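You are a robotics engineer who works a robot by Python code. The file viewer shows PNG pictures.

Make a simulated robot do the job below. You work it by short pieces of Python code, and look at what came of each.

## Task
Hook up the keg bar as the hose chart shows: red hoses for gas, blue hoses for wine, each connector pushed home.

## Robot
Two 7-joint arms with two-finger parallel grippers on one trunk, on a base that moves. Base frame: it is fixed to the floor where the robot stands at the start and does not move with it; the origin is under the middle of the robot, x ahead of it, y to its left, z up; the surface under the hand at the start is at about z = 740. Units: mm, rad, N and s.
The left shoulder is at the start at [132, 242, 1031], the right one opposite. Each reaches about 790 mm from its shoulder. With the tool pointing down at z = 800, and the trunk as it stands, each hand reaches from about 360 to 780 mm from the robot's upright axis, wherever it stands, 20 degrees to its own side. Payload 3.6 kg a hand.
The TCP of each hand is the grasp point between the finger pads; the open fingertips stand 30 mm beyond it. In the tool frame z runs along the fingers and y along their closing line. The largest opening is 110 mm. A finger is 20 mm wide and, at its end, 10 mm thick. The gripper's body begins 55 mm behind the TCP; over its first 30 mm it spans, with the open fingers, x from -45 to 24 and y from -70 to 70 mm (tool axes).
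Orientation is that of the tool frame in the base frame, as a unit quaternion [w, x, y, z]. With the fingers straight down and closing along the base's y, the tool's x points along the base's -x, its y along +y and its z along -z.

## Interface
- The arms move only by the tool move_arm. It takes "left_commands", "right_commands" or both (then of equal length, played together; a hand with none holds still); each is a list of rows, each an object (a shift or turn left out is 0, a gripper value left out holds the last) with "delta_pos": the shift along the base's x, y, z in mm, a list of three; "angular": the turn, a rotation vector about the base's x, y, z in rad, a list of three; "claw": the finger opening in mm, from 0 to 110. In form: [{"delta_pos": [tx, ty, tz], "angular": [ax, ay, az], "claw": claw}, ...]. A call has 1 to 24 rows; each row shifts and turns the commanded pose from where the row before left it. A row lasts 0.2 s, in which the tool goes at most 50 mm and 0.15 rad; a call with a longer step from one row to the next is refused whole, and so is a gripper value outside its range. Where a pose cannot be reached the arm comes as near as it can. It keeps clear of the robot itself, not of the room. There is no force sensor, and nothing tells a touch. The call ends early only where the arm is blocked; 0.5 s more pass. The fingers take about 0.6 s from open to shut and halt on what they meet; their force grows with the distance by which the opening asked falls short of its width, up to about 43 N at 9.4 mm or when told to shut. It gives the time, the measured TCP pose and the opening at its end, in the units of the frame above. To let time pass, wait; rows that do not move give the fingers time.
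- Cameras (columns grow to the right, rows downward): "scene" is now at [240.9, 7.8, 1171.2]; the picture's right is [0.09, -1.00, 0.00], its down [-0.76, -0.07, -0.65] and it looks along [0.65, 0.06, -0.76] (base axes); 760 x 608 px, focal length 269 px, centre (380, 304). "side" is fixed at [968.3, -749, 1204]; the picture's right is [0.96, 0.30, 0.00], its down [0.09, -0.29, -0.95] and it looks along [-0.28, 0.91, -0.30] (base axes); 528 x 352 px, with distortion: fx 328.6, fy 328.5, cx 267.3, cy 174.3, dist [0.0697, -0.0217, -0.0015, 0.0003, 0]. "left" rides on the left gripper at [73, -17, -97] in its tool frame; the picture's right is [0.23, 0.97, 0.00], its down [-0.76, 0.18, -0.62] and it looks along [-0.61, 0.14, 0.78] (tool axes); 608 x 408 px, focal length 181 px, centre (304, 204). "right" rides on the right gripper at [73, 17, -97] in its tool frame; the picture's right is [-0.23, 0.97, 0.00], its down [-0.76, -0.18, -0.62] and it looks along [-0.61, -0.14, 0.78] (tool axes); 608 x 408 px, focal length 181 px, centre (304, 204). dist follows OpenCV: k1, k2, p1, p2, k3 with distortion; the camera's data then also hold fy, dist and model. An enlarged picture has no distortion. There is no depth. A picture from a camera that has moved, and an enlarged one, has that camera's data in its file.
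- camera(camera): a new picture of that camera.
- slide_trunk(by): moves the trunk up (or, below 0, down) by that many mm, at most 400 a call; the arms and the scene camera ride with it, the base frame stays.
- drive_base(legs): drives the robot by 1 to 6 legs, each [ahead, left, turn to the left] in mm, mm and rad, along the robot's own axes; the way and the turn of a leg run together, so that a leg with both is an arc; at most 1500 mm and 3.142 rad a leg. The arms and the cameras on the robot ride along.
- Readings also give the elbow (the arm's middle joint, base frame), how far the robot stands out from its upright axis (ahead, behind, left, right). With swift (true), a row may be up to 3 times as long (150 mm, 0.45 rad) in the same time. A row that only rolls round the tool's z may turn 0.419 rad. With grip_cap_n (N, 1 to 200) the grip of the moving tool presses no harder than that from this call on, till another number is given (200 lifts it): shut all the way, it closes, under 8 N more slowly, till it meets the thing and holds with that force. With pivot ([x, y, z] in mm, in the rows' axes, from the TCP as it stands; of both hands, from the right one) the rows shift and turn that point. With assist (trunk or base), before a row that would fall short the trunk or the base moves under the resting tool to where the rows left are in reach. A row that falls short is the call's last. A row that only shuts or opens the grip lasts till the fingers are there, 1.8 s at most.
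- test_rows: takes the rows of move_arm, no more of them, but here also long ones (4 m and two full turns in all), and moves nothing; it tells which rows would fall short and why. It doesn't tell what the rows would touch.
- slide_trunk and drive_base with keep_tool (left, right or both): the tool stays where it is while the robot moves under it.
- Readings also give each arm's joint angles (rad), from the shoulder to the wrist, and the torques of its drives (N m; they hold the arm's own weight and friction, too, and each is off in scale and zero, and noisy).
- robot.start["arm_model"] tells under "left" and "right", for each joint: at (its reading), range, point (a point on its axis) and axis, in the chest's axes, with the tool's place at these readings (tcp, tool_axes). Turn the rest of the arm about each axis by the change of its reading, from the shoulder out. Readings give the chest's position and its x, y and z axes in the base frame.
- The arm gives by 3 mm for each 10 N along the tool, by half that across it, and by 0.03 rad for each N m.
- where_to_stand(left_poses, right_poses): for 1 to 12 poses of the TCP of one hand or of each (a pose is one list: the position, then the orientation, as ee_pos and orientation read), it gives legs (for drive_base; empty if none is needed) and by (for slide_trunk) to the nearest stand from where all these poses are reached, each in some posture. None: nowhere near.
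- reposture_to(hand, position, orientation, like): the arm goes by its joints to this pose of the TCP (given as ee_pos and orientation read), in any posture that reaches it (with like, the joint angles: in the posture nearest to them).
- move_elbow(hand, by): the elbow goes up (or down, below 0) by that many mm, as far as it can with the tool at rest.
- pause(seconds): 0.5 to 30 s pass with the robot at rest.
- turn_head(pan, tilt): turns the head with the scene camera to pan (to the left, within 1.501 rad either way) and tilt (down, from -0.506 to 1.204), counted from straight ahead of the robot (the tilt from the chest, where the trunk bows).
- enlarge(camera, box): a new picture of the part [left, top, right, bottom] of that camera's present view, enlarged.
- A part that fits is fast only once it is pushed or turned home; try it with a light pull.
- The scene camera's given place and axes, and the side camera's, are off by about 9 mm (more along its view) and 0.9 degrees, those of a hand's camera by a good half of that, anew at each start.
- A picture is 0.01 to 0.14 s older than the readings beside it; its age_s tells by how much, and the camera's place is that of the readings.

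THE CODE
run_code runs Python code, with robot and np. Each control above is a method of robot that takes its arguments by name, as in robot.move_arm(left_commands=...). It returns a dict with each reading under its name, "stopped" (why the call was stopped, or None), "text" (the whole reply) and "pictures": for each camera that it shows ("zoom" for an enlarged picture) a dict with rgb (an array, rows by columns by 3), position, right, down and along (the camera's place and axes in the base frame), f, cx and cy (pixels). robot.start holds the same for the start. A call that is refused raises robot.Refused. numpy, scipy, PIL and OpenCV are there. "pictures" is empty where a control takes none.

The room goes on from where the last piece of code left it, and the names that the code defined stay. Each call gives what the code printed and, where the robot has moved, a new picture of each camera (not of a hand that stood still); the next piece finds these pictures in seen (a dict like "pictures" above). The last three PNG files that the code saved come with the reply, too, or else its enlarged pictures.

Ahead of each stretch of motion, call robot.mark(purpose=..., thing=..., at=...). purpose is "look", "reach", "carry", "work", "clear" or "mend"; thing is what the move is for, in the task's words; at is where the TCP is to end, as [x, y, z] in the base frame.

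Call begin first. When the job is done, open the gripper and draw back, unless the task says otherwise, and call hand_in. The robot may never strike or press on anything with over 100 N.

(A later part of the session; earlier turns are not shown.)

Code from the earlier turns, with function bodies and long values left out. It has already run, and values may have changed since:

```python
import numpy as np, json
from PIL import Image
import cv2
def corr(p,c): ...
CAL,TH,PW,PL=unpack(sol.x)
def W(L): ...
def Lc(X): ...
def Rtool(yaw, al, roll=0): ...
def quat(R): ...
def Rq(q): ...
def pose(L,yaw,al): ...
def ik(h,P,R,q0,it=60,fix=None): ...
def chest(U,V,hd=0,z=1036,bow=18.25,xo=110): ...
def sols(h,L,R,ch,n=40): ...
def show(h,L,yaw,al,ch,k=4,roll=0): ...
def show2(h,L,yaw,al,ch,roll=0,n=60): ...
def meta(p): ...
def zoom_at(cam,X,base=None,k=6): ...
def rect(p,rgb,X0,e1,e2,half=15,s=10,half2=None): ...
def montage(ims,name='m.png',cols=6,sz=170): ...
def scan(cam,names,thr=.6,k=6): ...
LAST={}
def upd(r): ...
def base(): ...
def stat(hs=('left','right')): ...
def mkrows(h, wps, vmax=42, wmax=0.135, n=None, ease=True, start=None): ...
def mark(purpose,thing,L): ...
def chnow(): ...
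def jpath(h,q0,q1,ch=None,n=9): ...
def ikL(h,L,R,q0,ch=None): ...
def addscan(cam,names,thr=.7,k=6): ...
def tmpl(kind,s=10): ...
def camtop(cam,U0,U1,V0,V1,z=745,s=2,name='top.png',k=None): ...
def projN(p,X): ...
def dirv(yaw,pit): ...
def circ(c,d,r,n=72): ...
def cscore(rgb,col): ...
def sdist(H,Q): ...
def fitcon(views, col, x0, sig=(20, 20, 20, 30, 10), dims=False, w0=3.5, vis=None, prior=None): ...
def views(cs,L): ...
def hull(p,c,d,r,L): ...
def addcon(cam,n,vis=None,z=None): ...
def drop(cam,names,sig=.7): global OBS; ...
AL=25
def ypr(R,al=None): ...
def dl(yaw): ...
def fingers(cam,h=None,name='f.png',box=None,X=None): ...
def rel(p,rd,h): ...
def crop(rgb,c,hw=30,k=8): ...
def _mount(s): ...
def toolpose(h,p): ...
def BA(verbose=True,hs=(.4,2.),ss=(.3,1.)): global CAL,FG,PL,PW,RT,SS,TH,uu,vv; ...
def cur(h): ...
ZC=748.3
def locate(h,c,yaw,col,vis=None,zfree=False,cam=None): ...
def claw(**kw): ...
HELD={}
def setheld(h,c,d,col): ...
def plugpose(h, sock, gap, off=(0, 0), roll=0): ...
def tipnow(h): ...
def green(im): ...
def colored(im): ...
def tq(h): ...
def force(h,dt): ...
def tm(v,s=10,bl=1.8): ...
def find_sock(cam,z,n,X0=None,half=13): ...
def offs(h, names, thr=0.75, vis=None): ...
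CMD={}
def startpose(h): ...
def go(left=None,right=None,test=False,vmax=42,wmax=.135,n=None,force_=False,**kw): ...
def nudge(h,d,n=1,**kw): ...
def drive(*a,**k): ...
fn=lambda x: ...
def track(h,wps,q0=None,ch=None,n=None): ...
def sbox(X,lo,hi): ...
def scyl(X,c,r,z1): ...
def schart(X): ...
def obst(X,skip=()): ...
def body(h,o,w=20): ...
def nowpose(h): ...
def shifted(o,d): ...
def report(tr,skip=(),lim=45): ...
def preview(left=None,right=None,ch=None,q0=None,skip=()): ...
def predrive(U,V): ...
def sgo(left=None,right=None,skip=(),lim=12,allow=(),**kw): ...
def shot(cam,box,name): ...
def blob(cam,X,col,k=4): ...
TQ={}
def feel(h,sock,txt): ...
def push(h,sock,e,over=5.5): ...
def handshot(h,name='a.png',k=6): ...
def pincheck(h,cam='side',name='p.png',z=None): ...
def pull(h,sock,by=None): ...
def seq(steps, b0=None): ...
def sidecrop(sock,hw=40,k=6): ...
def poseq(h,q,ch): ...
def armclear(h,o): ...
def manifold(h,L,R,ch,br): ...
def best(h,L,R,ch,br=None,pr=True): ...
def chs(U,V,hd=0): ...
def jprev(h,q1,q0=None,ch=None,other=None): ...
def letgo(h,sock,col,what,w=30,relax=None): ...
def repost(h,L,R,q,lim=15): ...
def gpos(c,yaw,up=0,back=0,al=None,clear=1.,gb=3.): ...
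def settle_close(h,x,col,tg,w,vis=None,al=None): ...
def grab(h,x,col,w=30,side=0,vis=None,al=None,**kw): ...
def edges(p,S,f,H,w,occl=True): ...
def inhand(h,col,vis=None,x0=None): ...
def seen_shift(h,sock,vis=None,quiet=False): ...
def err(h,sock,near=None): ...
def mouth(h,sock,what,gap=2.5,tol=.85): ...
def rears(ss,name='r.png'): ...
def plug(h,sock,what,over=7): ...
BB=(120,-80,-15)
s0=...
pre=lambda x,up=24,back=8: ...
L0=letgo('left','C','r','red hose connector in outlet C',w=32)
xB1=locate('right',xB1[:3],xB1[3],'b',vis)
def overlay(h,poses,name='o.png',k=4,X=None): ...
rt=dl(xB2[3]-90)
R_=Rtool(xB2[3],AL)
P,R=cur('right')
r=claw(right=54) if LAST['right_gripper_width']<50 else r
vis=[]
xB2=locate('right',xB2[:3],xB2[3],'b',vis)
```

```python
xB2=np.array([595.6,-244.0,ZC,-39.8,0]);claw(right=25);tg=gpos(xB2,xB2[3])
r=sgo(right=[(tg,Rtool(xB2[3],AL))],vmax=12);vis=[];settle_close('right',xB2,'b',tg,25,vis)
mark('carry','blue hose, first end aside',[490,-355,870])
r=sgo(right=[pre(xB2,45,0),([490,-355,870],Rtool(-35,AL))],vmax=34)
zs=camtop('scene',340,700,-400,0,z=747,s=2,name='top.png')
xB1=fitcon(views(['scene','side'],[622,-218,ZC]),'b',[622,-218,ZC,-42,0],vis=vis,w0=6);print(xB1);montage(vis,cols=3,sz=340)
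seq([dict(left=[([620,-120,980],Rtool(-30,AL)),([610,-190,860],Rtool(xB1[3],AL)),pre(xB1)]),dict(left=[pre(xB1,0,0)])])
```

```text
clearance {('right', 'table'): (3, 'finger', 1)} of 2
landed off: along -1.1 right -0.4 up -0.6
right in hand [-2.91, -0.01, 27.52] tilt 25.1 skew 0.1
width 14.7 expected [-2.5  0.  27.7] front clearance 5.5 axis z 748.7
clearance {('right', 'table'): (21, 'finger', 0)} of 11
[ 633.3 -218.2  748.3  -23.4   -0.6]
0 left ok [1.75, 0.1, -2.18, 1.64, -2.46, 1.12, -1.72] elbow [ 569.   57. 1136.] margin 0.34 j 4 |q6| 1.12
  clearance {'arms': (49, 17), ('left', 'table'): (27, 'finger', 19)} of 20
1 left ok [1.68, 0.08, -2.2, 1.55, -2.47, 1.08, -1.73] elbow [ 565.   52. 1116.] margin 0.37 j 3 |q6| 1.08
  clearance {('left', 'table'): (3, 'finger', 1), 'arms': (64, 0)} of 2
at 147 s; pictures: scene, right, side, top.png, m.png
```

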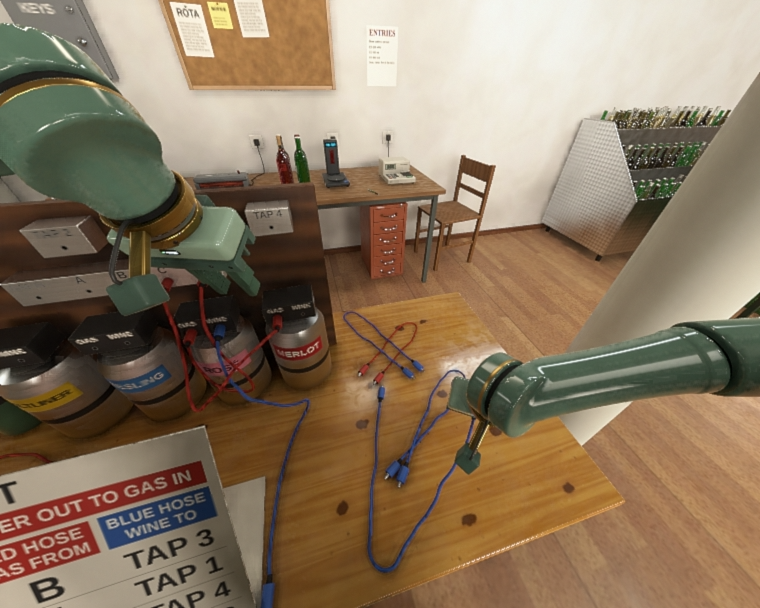

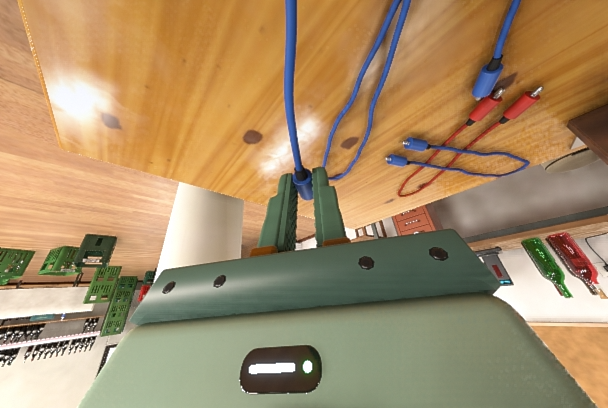

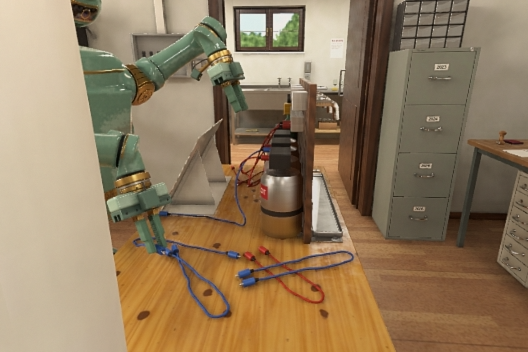

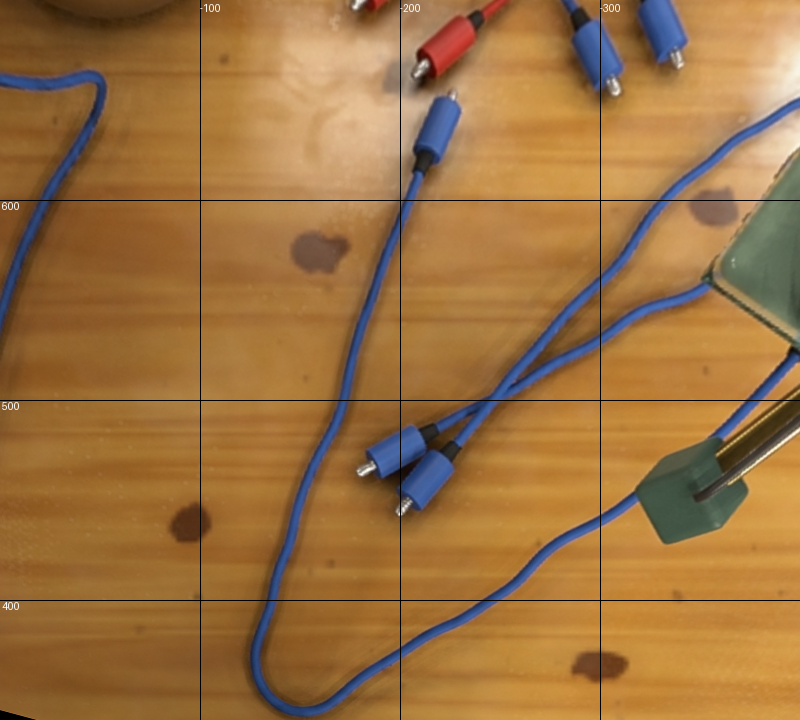

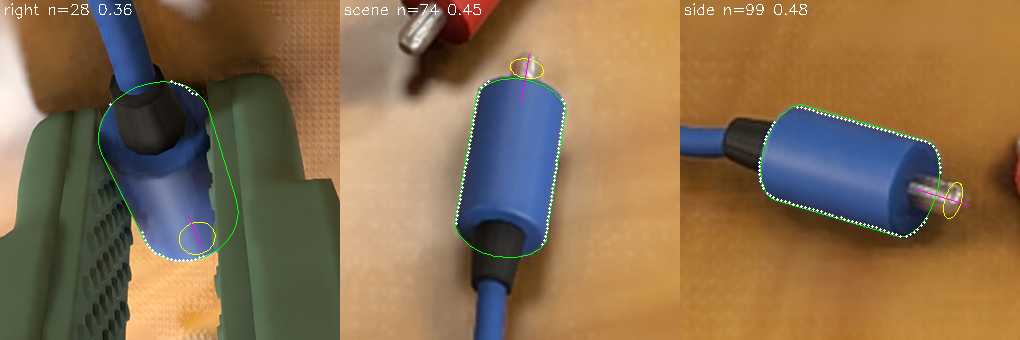

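```python
mark('reach','blue hose, second connector',gpos(xB1,xB1[3]))
r=sgo(left=[([620,-120,980],Rtool(-25,AL)),([612,-195,860],Rtool(xB1[3],AL),27),pre(xB1)+(27,)]);vis=[]
xB1=grab('left',xB1,'b',w=26,vis=vis);montage(vis,cols=3,sz=340)
wl=[pre(xB1,60,5),([590,-60,1080],Rtool(-20,AL)),([630,10,1265],Rtool(-15,AL))]
wr=[([490,-350,900],None),([520,-320,1090],Rtool(-20,AL)),([570,-255,1265],Rtool(-15,AL))]
seq([dict(left=wl,right=wr),('drive',120,170,0),dict(left=[([655,371,1100],Rtool(0,AL)),([660,371,985],None),([690,371,985],None)],right=[([660,110,1180],Rtool(0,AL))])])
```

```text
clearance {'arms': (48, 17), ('left', 'table'): (27, 'finger', 19)} of 20
seen [ 634.  -220.   748.3  -23.1    0. ]
clearance {('left', 'table'): (3, 'finger', 1), 'arms': (62, 0)} of 2
landed off: along -0.2 right 2.0 up -1.0
left in hand [-3.0, -0.02, 29.23] tilt 24.8 skew 0.0
width 14.0 expected [-3.2  0.  29.2] front clearance 6.3 axis z 748.1
0 left ok [2.84, 0.75, -2.02, 1.81, -1.68, 1.8, -2.77] elbow [ 435.  286. 1366.] margin 0.13 j 1 |q6| 1.11
0 right ok [2.43, 0.33, -1.5, 1.58, 2.54, -2.12, 2.01] elbow [ 348. -468. 1347.] margin 0.19 j 4 |q6| 1.83
  clearance {('left', 'table'): (23, 'finger', 0), 'arms': (56, 2)} of 28
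1 drive clearance {} of 20
2 left ok [2.2, 0.68, -2.16, 1.85, -2.06, 1.19, -2.25] elbow [ 444.  589. 1252.] margin 0.17 j 1 |q6| 1.19
2 right ok [2.18, 0.35, -1.5, 1.59, 2.24, -2.01, 1.91] elbow [ 478. -152. 1282.] margin 0.34 j 5 |q6| 2.01
  clearance {('left', 'keg'): (7, 'finger', 16), ('left', 'chart'): (37, 'cam', 14)} of 17
at 152 s; pictures: scene, left, side, m.png
```

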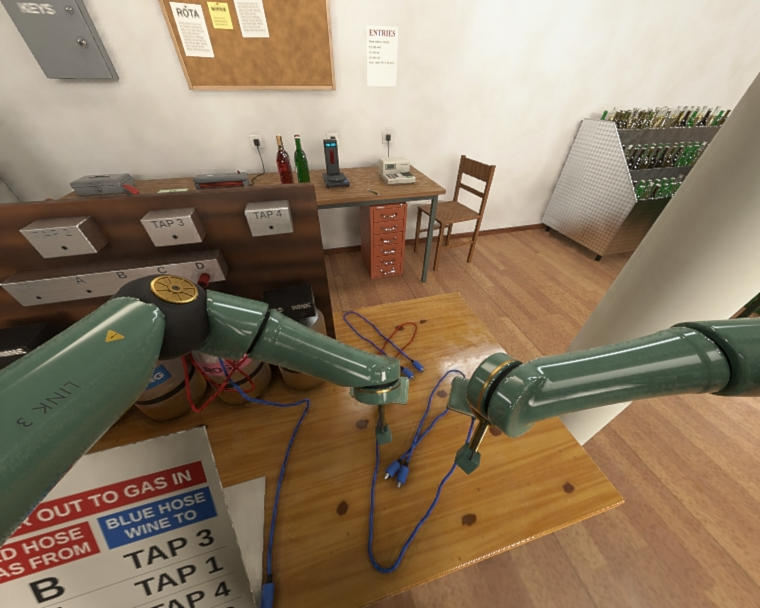

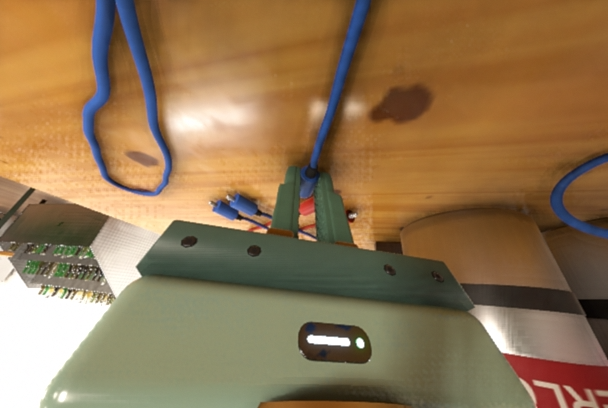

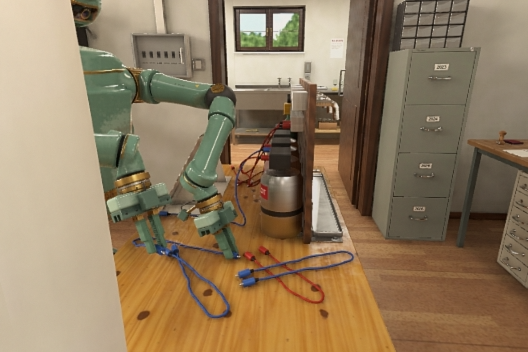

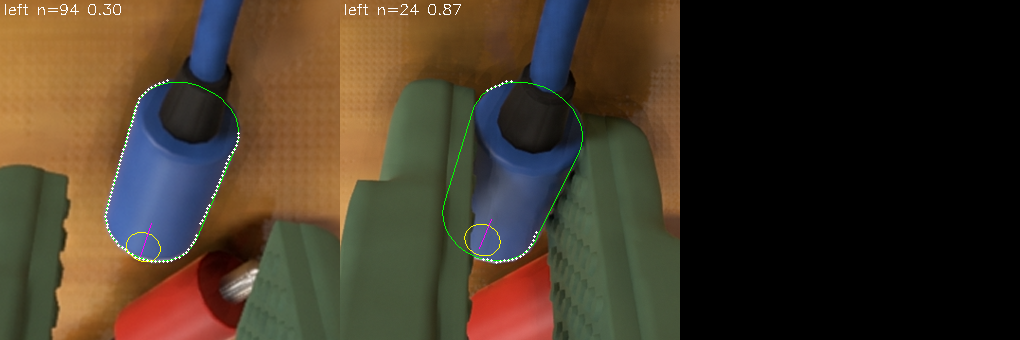

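```python
mark('carry','blue hose to Veltliner WINE and TAP 3',plugpose('left','VelW',16)[0])
r=sgo(left=wl,right=wr,vmax=38);stat();zb=shot('side',[100,0,340,260],'b.png')
```

```text
clearance {('left', 'table'): (23, 'finger', 0), 'arms': (56, 2)} of 28
left tcp [ 631.3    8.7 1266.6] yaw/pitch/roll [-15.2   0.   -0.1] w 13.9 elbow [ 449.1  288.8 1354.3] q [2.76, 0.77, -1.91, 1.8, -1.76, 1.88, -2.79]
right tcp [ 570.9 -254.9 1265. ] yaw/pitch/roll [-15.1  -0.   -0. ] w 14.7 elbow [ 346.1 -465.  1351.4] q [2.45, 0.33, -1.53, 1.58, 2.55, -2.1, 1.99]
base [120.7 -81.8 -14.8] chest [ 183.9  -97.7 1156.3] t 155.9 stopped None
at 156 s; pictures: scene, right, left, side, b.png
```

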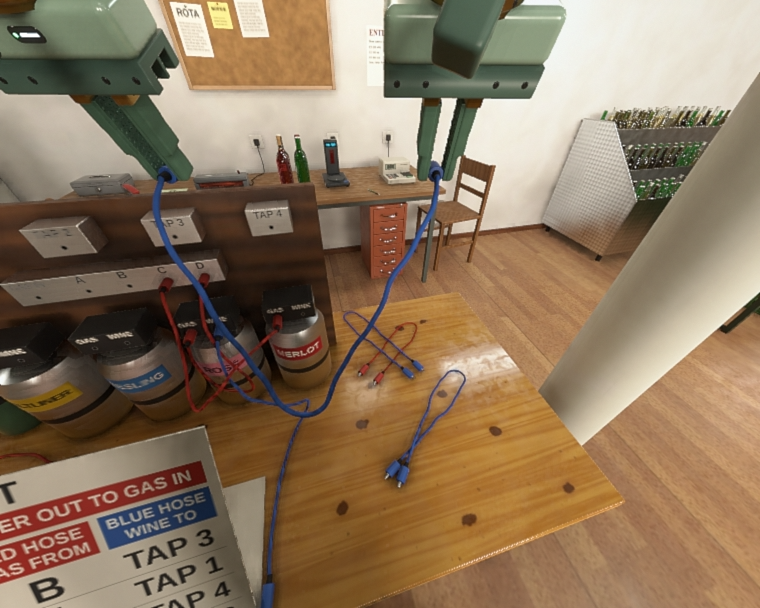

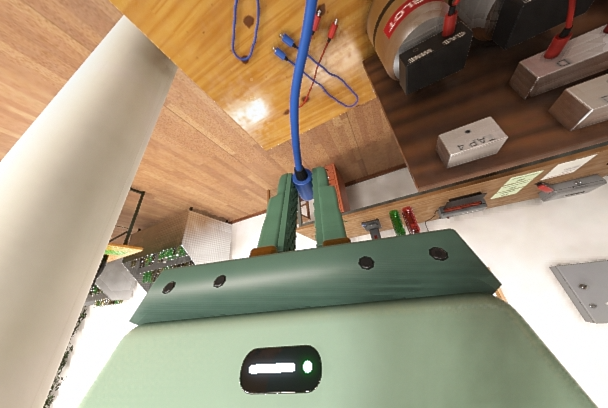

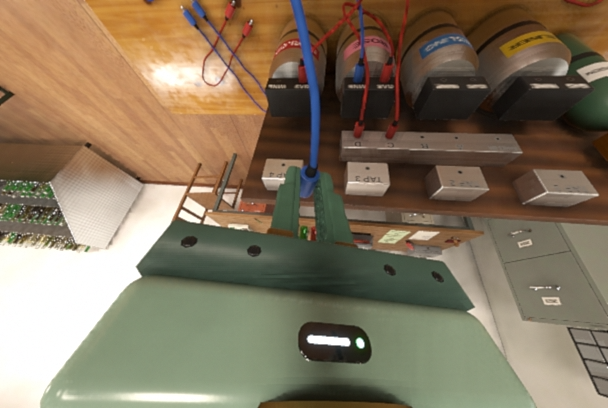

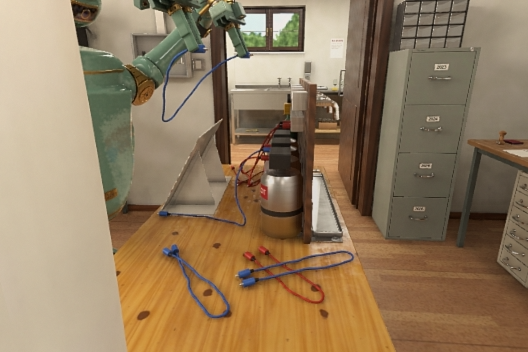

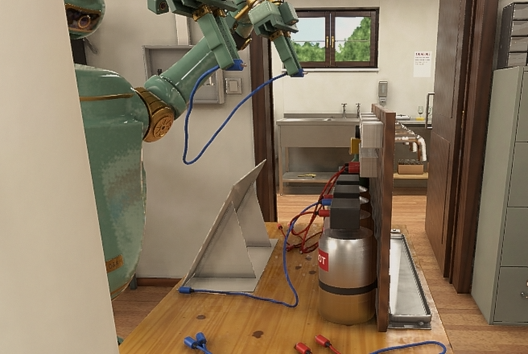

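```python
r=drive(120,170,0)
Ll,Rl=plugpose('left','VelW',14);Lr,Rr=plugpose('right','T3',14)
r=sgo(left=[([705,371,1215],Rl),([695,371,1085],None),(Ll+[-3,0,35],None),(Ll,None)],right=[([700,110,1230],Rr),([708,105,1165],None)],vmax=32);stat()
def look(h,sock):
    H=HELD[h];vis=[];IH=inhand(h,H['col'],vis,(H['c'],H['d']));e=tipnow(h)-PL[sock]-seen_shift(h,sock,vis);print('tip - socket',e)
    montage(vis,cols=6,sz=200);pincheck(h);return IH
IH=look('left','VelW');zb=shot('side',[170,60,330,220],'b.png')
```

```text
clearance {('left', 'keg'): (32, 'finger', 18), ('left', 'chart'): (36, 'cam', 18)} of 19
left tcp [665.5 370.3 984.5] yaw/pitch/roll [-0.1 -0.1 -0. ] w 14.0 elbow [ 438.8  608.6 1233.9] q [2.12, 0.76, -2.05, 1.96, -2.2, 1.31, -2.23]
right tcp [ 708.   106.6 1166.3] yaw/pitch/roll [-0.   0.2 -0.1] w 14.7 elbow [ 490.8 -141.1 1265.6] q [2.09, 0.3, -1.49, 1.43, 2.12, -1.96, 1.76]
base [123.1 165.6  -0.4] chest [ 184.7  169.6 1162.7] t 162.8 stopped None
left in hand [-2.7, 0.04, 29.34] tilt 23.1 skew 0.0
  VelW 0.85 [-0.6  0.3]; (VelG 0.37); RieG 0.93 [-0.4  0.4]; (A 0.51); RieW 0.92 [-0.5  0.4] -> [ 0.2 -0.6  0.2]
tip - socket [-14.    0.   -0.3]
px/mm 11.740778686741557
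at 163 s; pictures: scene, right, left, side, m.png, p.png, b.png
```

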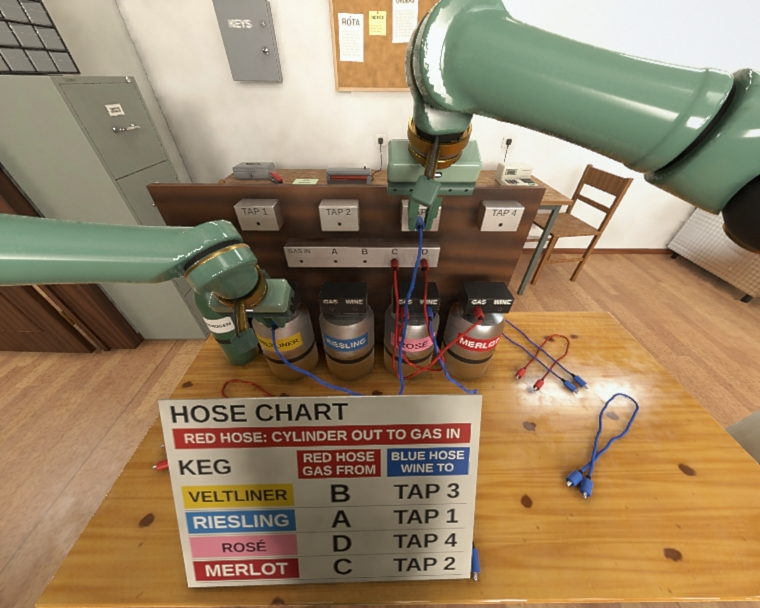

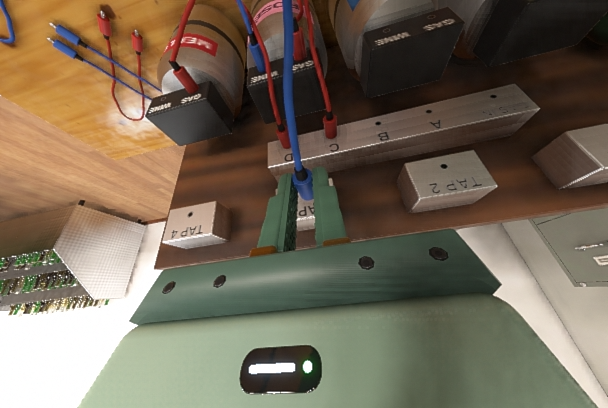

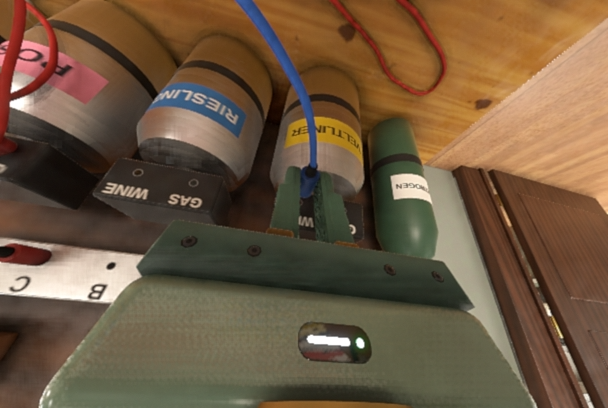

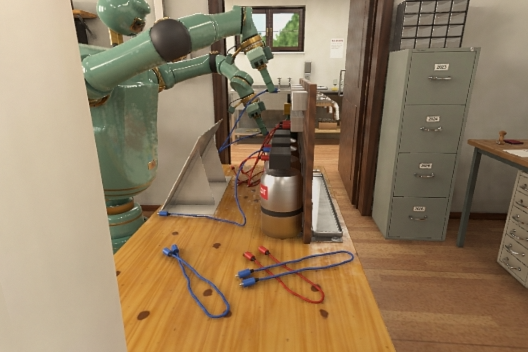

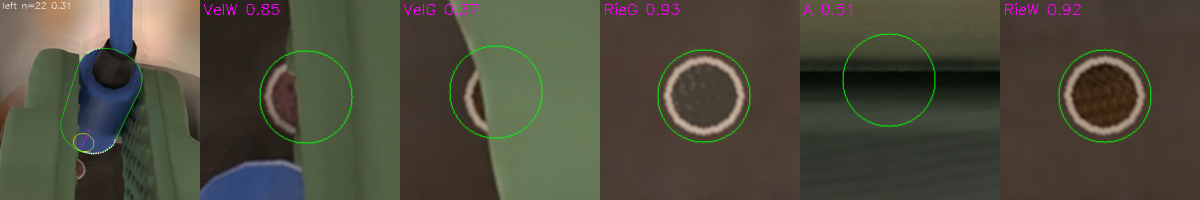

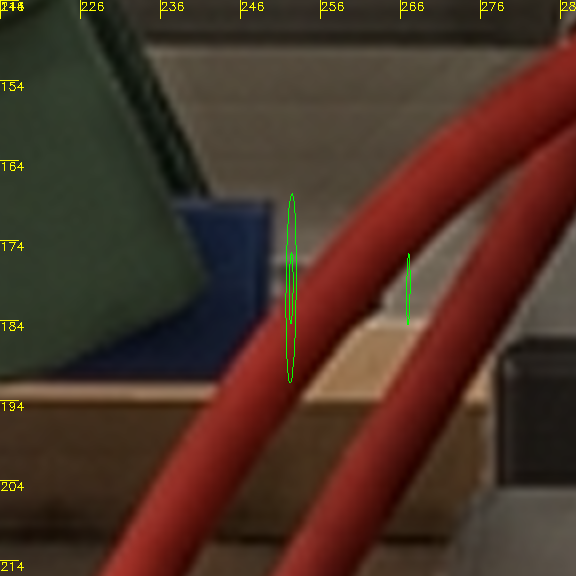

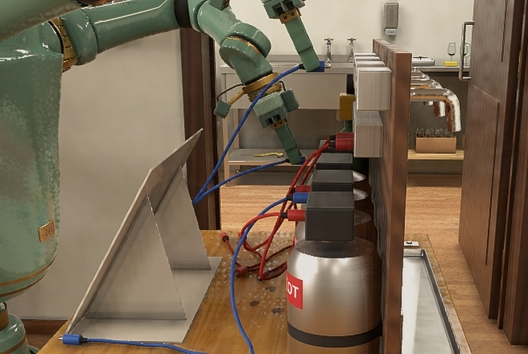

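```python
def mouth(h,sock,what,gap=2.5,tol=1.25):
    mark('work',what,plugpose(h,sock,-10)[0])
    L,R=plugpose(h,sock,gap);go(**{h:[(L,R)]},vmax=9);e=err(h,sock)
    for i in range(2):
        if np.hypot(e[1],e[2])<tol: break
        nudge(h,[max(0,-e[0]-1.5),-e[1]*.6,-e[2]*.6]);e=err(h,sock)
    return e
def push(h,sock,e,over=5.5):
    TQ[h]=tq(h);d=W([-e[0]+10+over,0,0])/4;c=W([0,-e[1]*.6,-e[2]*.6])
    if h in CMD: CMD[h]=(CMD[h][0]+4*d+c,CMD[h][1])
    upd(robot.move_arm(**{h+'_commands':[dict(delta_pos=(d*.5+c).tolist())]+[dict(delta_pos=(d*k).tolist()) for k in(1,1.25,1.25)]}));return feel(h,sock,'push')
def plug(h,sock,what,over=7):
    e=mouth(h,sock,what);z0=handshot(h,'a.png');assert np.hypot(e[1],e[2])<1.4,'not lined up'
    d,F=push(h,sock,e,over=over)
    if d[0]>8 and F[0]<11: nudge(h,[2,0,0]);d,F=feel(h,sock,'more')
    z1=handshot(h,'a.png');c=cv2.resize(sidecrop(sock),(408,408))
    Image.fromarray(np.hstack([z0['rgb'][:,100:500],z1['rgb'][:,100:500],c])).save('a.png');return d,F
d,F=plug('left','VelW','blue hose connector into Veltliner WINE',over=8)
```

```text
(VelW 0.15); VelG 0.90 [-0.4 -0.8]; RieG 0.93 [-0.2 -0.8]; (A 0.56); RieW 0.91 [-0.2 -0.8] -> [ 0.1 -0.3 -0.8]
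left VelW tip - socket [-3.3  0.   0.5]
push tip [12.9  0.2  0. ] force [14.4  3.1  0. ]
at 165 s; pictures: scene, left, side, a.png
```

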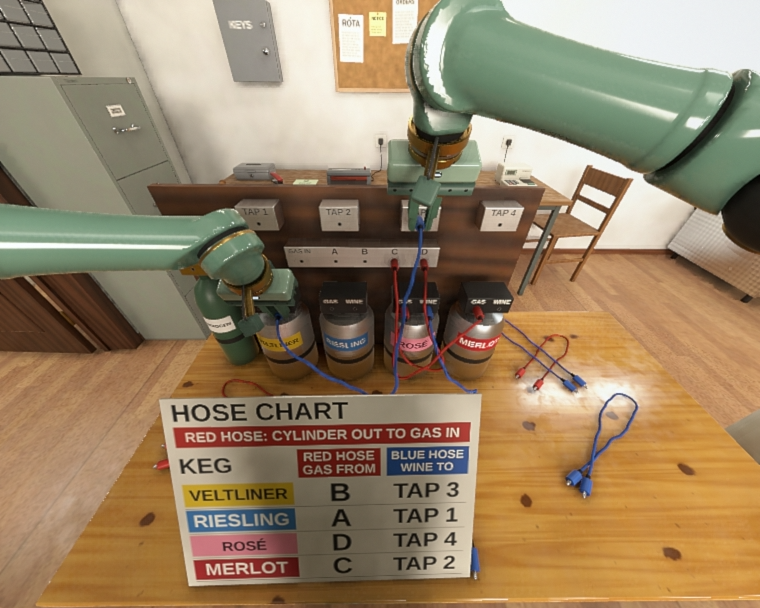

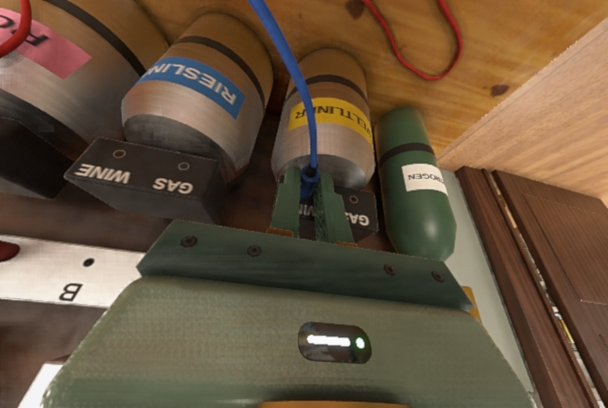

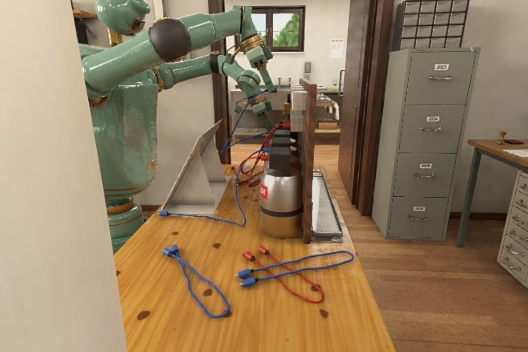

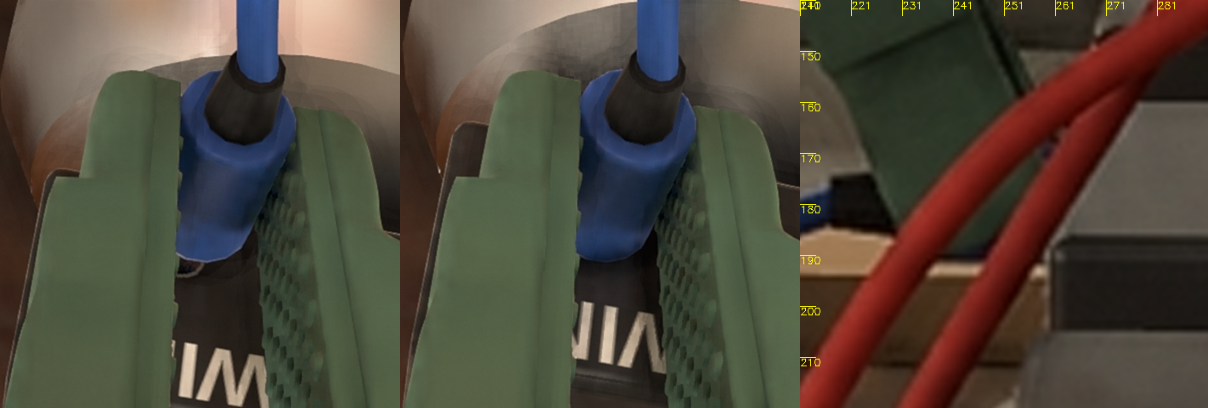

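```python
L0=letgo('left','VelW','b','blue hose connector in Veltliner WINE',w=32)
mark('carry','blue hose connector to TAP 3',Lr)
r=sgo(left=[(L0+[-22,0,48],None),([660,450,1060],None),([660,545,1020],None)],right=[(Lr+[-6,0,0],Rr),(Lr,Rr)],skip=('VelW',),vmax=36);stat()
IH=look('right','T3');rears(['VelW'])
```

```text
clearance {('left', 'keg'): (13, 'finger', 0), ('right', 'tap'): (31, 'finger', 12)} of 13
left tcp [ 658.2  545.2 1020.4] yaw/pitch/roll [ 0.3  0.1 -0.2] w 31.9 elbow [ 328.1  693.2 1216.3] q [2.27, 1.21, -2.11, 1.9, -2.07, 1.33, -2.8]
right tcp [ 725.7   95.3 1138.9] yaw/pitch/roll [-0.1  0.2 -0.1] w 14.7 elbow [ 497.  -146.  1243.8] q [2.02, 0.32, -1.49, 1.4, 2.03, -1.92, 1.7]
base [123.1 165.6  -0.4] chest [ 184.7  169.2 1163.1] t 168.4 stopped None
right in hand [-2.94, -0.01, 27.57] tilt 25.1 skew 0.1
  T3 0.91 [ 0.1 -0.6]; B 0.97 [ 0.3 -0.8]; T4 0.99 [-0.4 -0.6]; T2 0.98 [ 0.3 -0.4]; A 0.97 [ 0.5 -0.7] -> [-0.4  0.1 -0.4]
tip - socket [-14.    0.1  -0.5]
px/mm 15.328442091685776
at 168 s; pictures: scene, right, left, side, m.png, p.png, r.png
```

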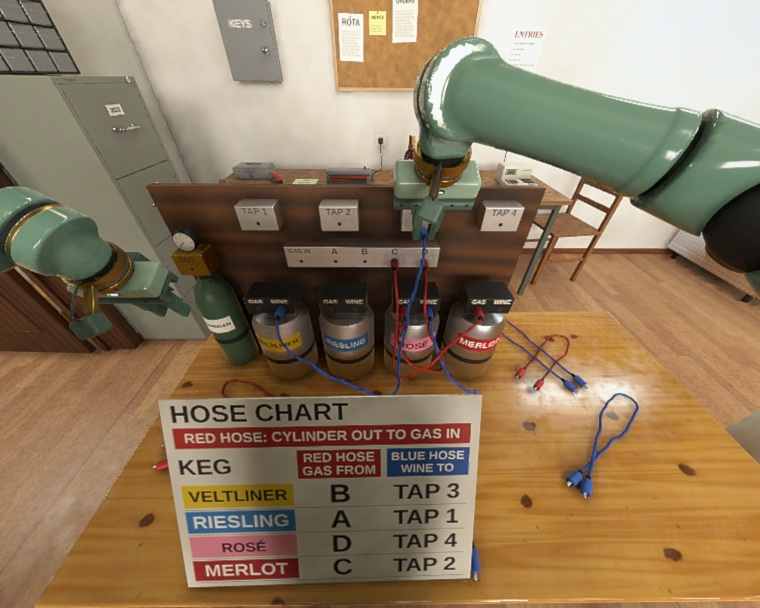

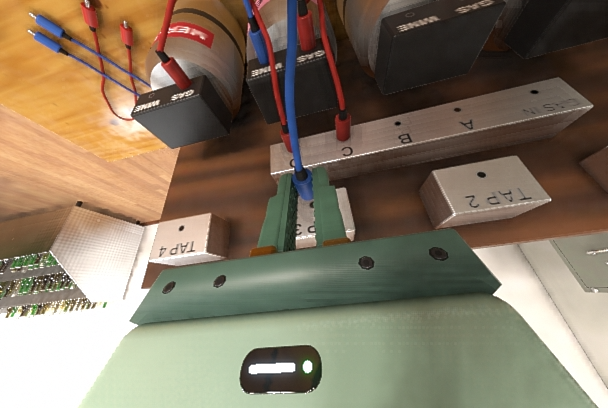

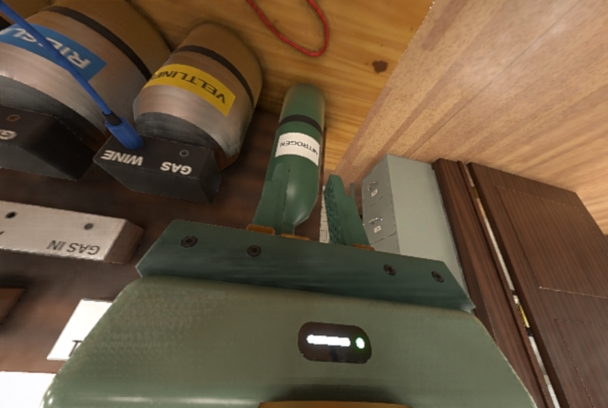

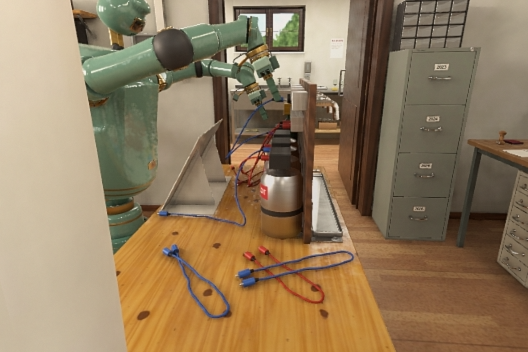

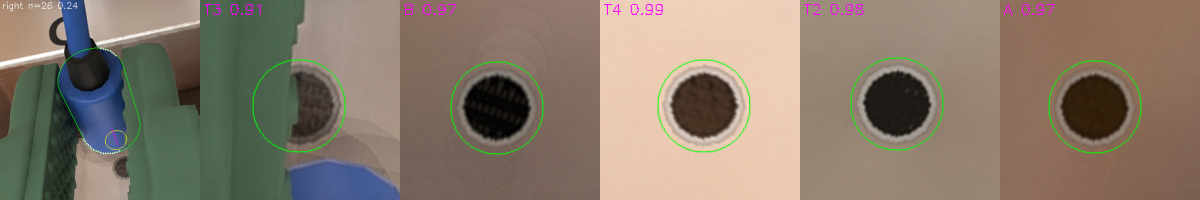

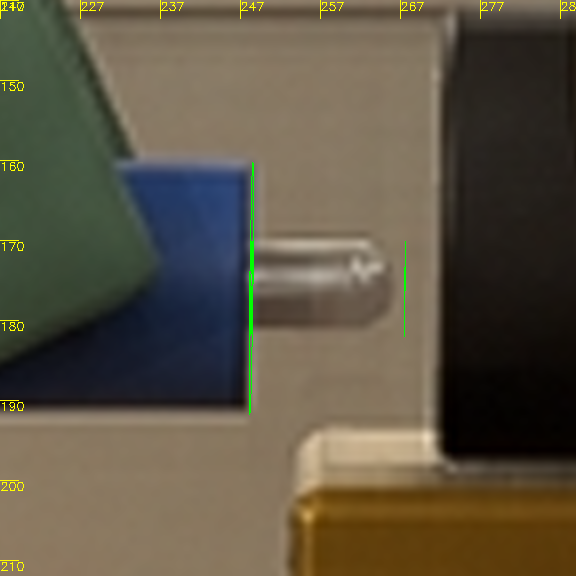

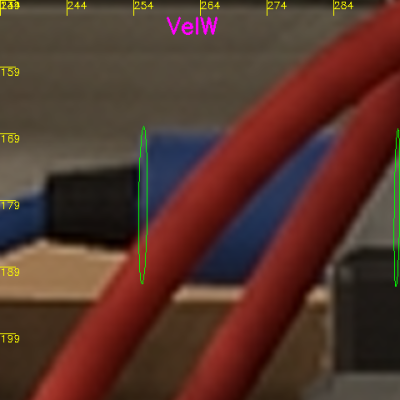

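```python
d,F=plug('right','T3','blue hose connector into TAP 3')
zt=camtop('left',600,740,420,620,z=743,s=3,name='top.png');zb=shot('side',[170,60,330,220],'b.png')
```

```text
T3 0.91 [-1.1  0.5]; B 0.97 [ 0.2 -0.9]; T4 0.99 [-2.6  0. ]; T2 0.98 [0.5 0.2]; A 0.98 [ 0.9 -0.8] -> [-1.4 -0.9  1. ]
right T3 tip - socket [-2.3  1.1 -0. ]
push tip [9.2 0.3 0.7] force [12.6  0.   4.3]
at 170 s; pictures: scene, right, side, a.png, top.png, b.png
```

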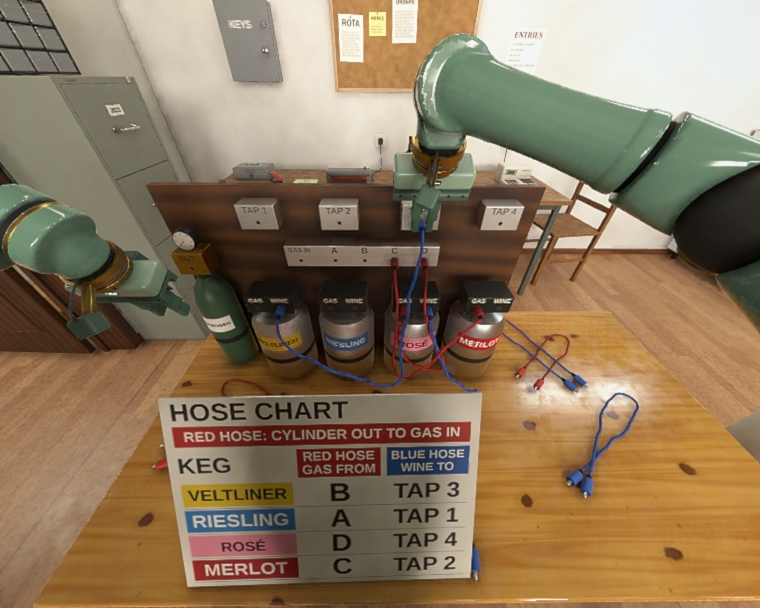

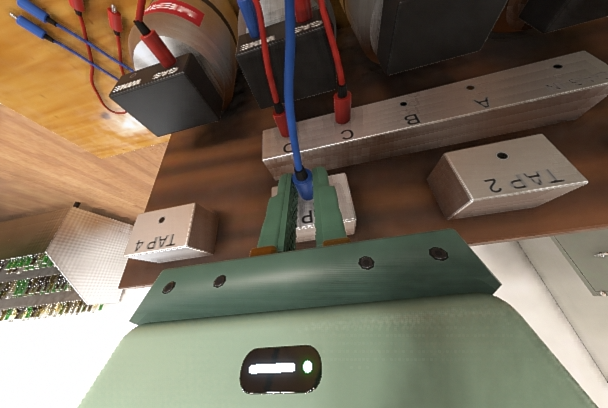

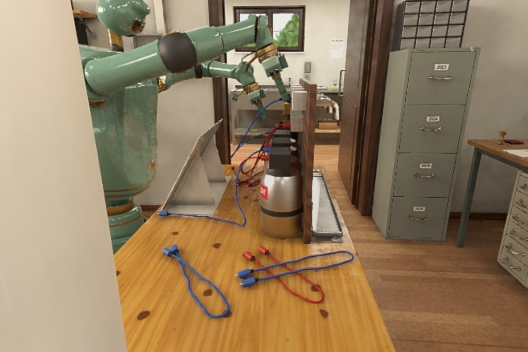

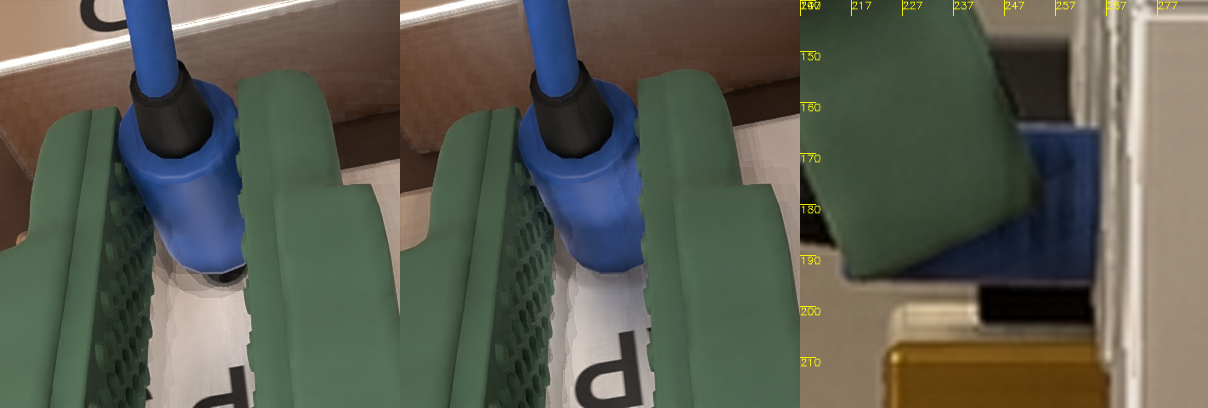

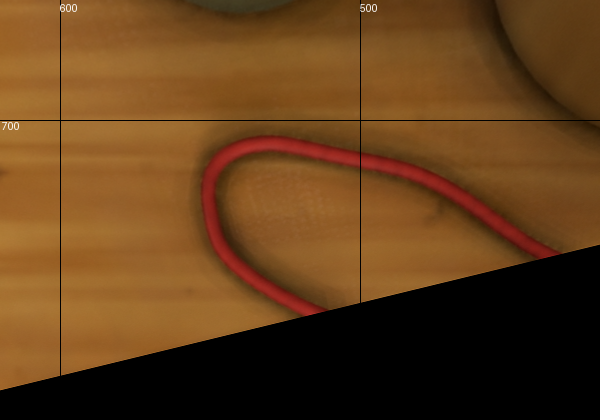

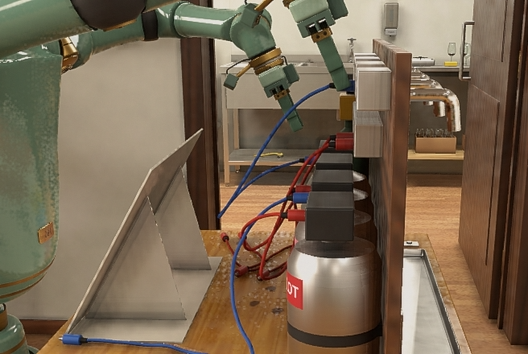

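```python
P,R=cur('right');L0=Lc(P)
def hpos(U,V,yaw,al=8,up=0,clear=.6):
    a=np.radians(al);hgt=30*np.cos(a)+10*np.sin(a)+clear;return np.array([U,V,740.3+hgt+up])-dl(yaw)*30*np.sin(a)
Rh=Rtool(0,8);ph=(hpos(672,550,0,up=25),Rh,22)
seq([dict(left=[([660,548,900],Rtool(0,14)),ph],right=[(L0+[-22,0,48],None),([620,-40,1180],None)],skip=('T3',)),dict(left=[(hpos(672,550,0),None)]),
 dict(left=[([660,530,860],None),([630,450,1000],None),([600,440,1120],None)]),dict(left=[([560,400,1300],Rtool(30,15))],right=[([600,-120,1120],None)]),('drive',115,-150,0),
 dict(left=[([560,-80,1200],Rtool(70,10)),([610,-130,1030],Rtool(80,8)),([520,-115,930],None),([400,-100,800],None)])])
```

```text
0 left ok [1.72, 0.91, -2.13, 1.43, -1.86, 1.03, -2.86] elbow [ 414.  642. 1139.] margin 0.14 j 7 |q6| 1.03
0 right ok [2.19, 0.82, -1.48, 1.91, 2.32, -2.06, 1.79] elbow [ 411. -281. 1261.] margin 0.55 j 5 |q6| 1.95
  clearance {('right', 'tap'): (16, 'finger', 0), ('left', 'cyl'): (27, 'body', 11), ('left', 'keg'): (37, 'body', 11), ('left', 'table'): (27, 'finger', 11)} of 12
1 left ok [1.66, 0.88, -2.12, 1.38, -1.84, 0.97, -2.86] elbow [ 419.  635. 1125.] margin 0.14 j 7 |q6| 0.97
  clearance {('left', 'table'): (2, 'finger', 1), ('left', 'cyl'): (27, 'body', 0), ('left', 'keg'): (37, 'body', 0)} of 2
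2 left ok [2.49, 0.92, -2.04, 1.88, -1.79, 1.8, -2.84] elbow [ 367.  642. 1292.] margin 0.16 j 7 |q6| 1.02
  clearance {('left', 'table'): (22, 'finger', 0), ('left', 'cyl'): (29, 'body', 0), ('left', 'keg'): (26, 'body', 3), ('left', 'chart'): (30, 'cam', 8)} of 19
3 left ok [2.85, 0.65, -2.01, 1.63, -1.78, 2.23, -2.57] elbow [ 333.  578. 1389.] margin 0.12 j 1 |q6| 1.84
3 right ok [2.03, 1.11, -1.44, 2.09, 2.17, -1.97, 1.61] elbow [ 356. -341. 1208.] margin 0.42 j 4 |q6| 1.97
  clearance {} of 10
4 drive clearance {} of 20
5 left ok [1.64, 0.13, -2.11, 2.12, -2.38, 1.55, -0.12] elbow [ 503.  113. 1111.] margin 0.16 j 1 |q6| 1.55
  clearance {('left', 'chart'): (24, 'fore', 34), ('left', 'table'): (30, 'finger', 34)} of 35
at 170 s; pictures: none, as the robot has not moved
```

```python
L0=letgo('right','T3','b','blue hose connector in TAP 3',w=32)
mark('reach','bend of the hooked red hose',hpos(672,550,0))
r=sgo(left=[([660,548,900],Rtool(0,14)),ph],right=[(L0+[-22,0,48],None),([620,-40,1180],None)],skip=('T3',),vmax=36);stat()
rears(['T3','C','VelW'])
def overlay(h,poses,name='o.png',k=4,X=None,z_=747):
    P,R=cur(h);z=zoom_at(h,W(poses[0][0])+poses[0][1]@[0,0,28] if X is None else W(X),k=k);p=corr(z,CAL[h]);im=cv2.resize(z['rgb'],None,fx=1.5,fy=1.5,interpolation=cv2.INTER_CUBIC)
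    for (L,Rr,w),c in zip(poses,[(0,255,0),(255,255,0),(255,0,255)]):
        for s in(1,-1):
            X=W(L)+np.array([[10,s*w/2,30],[-10,s*w/2,30],[-10,s*(w/2+10),30],[10,s*(w/2+10),30]])@Rr.T;X[:,2]=z_
            cv2.polylines(im,[np.round(projN(p,X)*1.5).astype(np.int32)],True,c,1)
    Image.fromarray(im).save(name)
overlay('left',[(hpos(672,550,0),Rh,22)],z_=743);zt=camtop('left',560,720,320,620,z=744,s=3,name='top.png')
```

```text
clearance {('right', 'tap'): (14, 'finger', 0), ('left', 'cyl'): (27, 'body', 11), ('left', 'keg'): (37, 'body', 11), ('left', 'table'): (27, 'finger', 11)} of 12
left tcp [667.6 551.4 797.3] yaw/pitch/roll [ -0.2 -17.   -0.2] w 22.3 elbow [ 413.3  647.7 1140.5] q [1.77, 0.93, -2.16, 1.47, -1.85, 1.03, -2.86]
right tcp [ 618.7  -39.6 1179.7] yaw/pitch/roll [ 0.1  0.2 -0.1] w 32.4 elbow [ 410.5 -281.6 1259.2] q [2.23, 0.83, -1.49, 1.93, 2.33, -2.05, 1.79]
base [123.  165.7  -0.4] chest [ 188.9  168.8 1154. ] t 173.8 stopped None
at 174 s; pictures: scene, right, left, side, r.png, o.png, top.png
```

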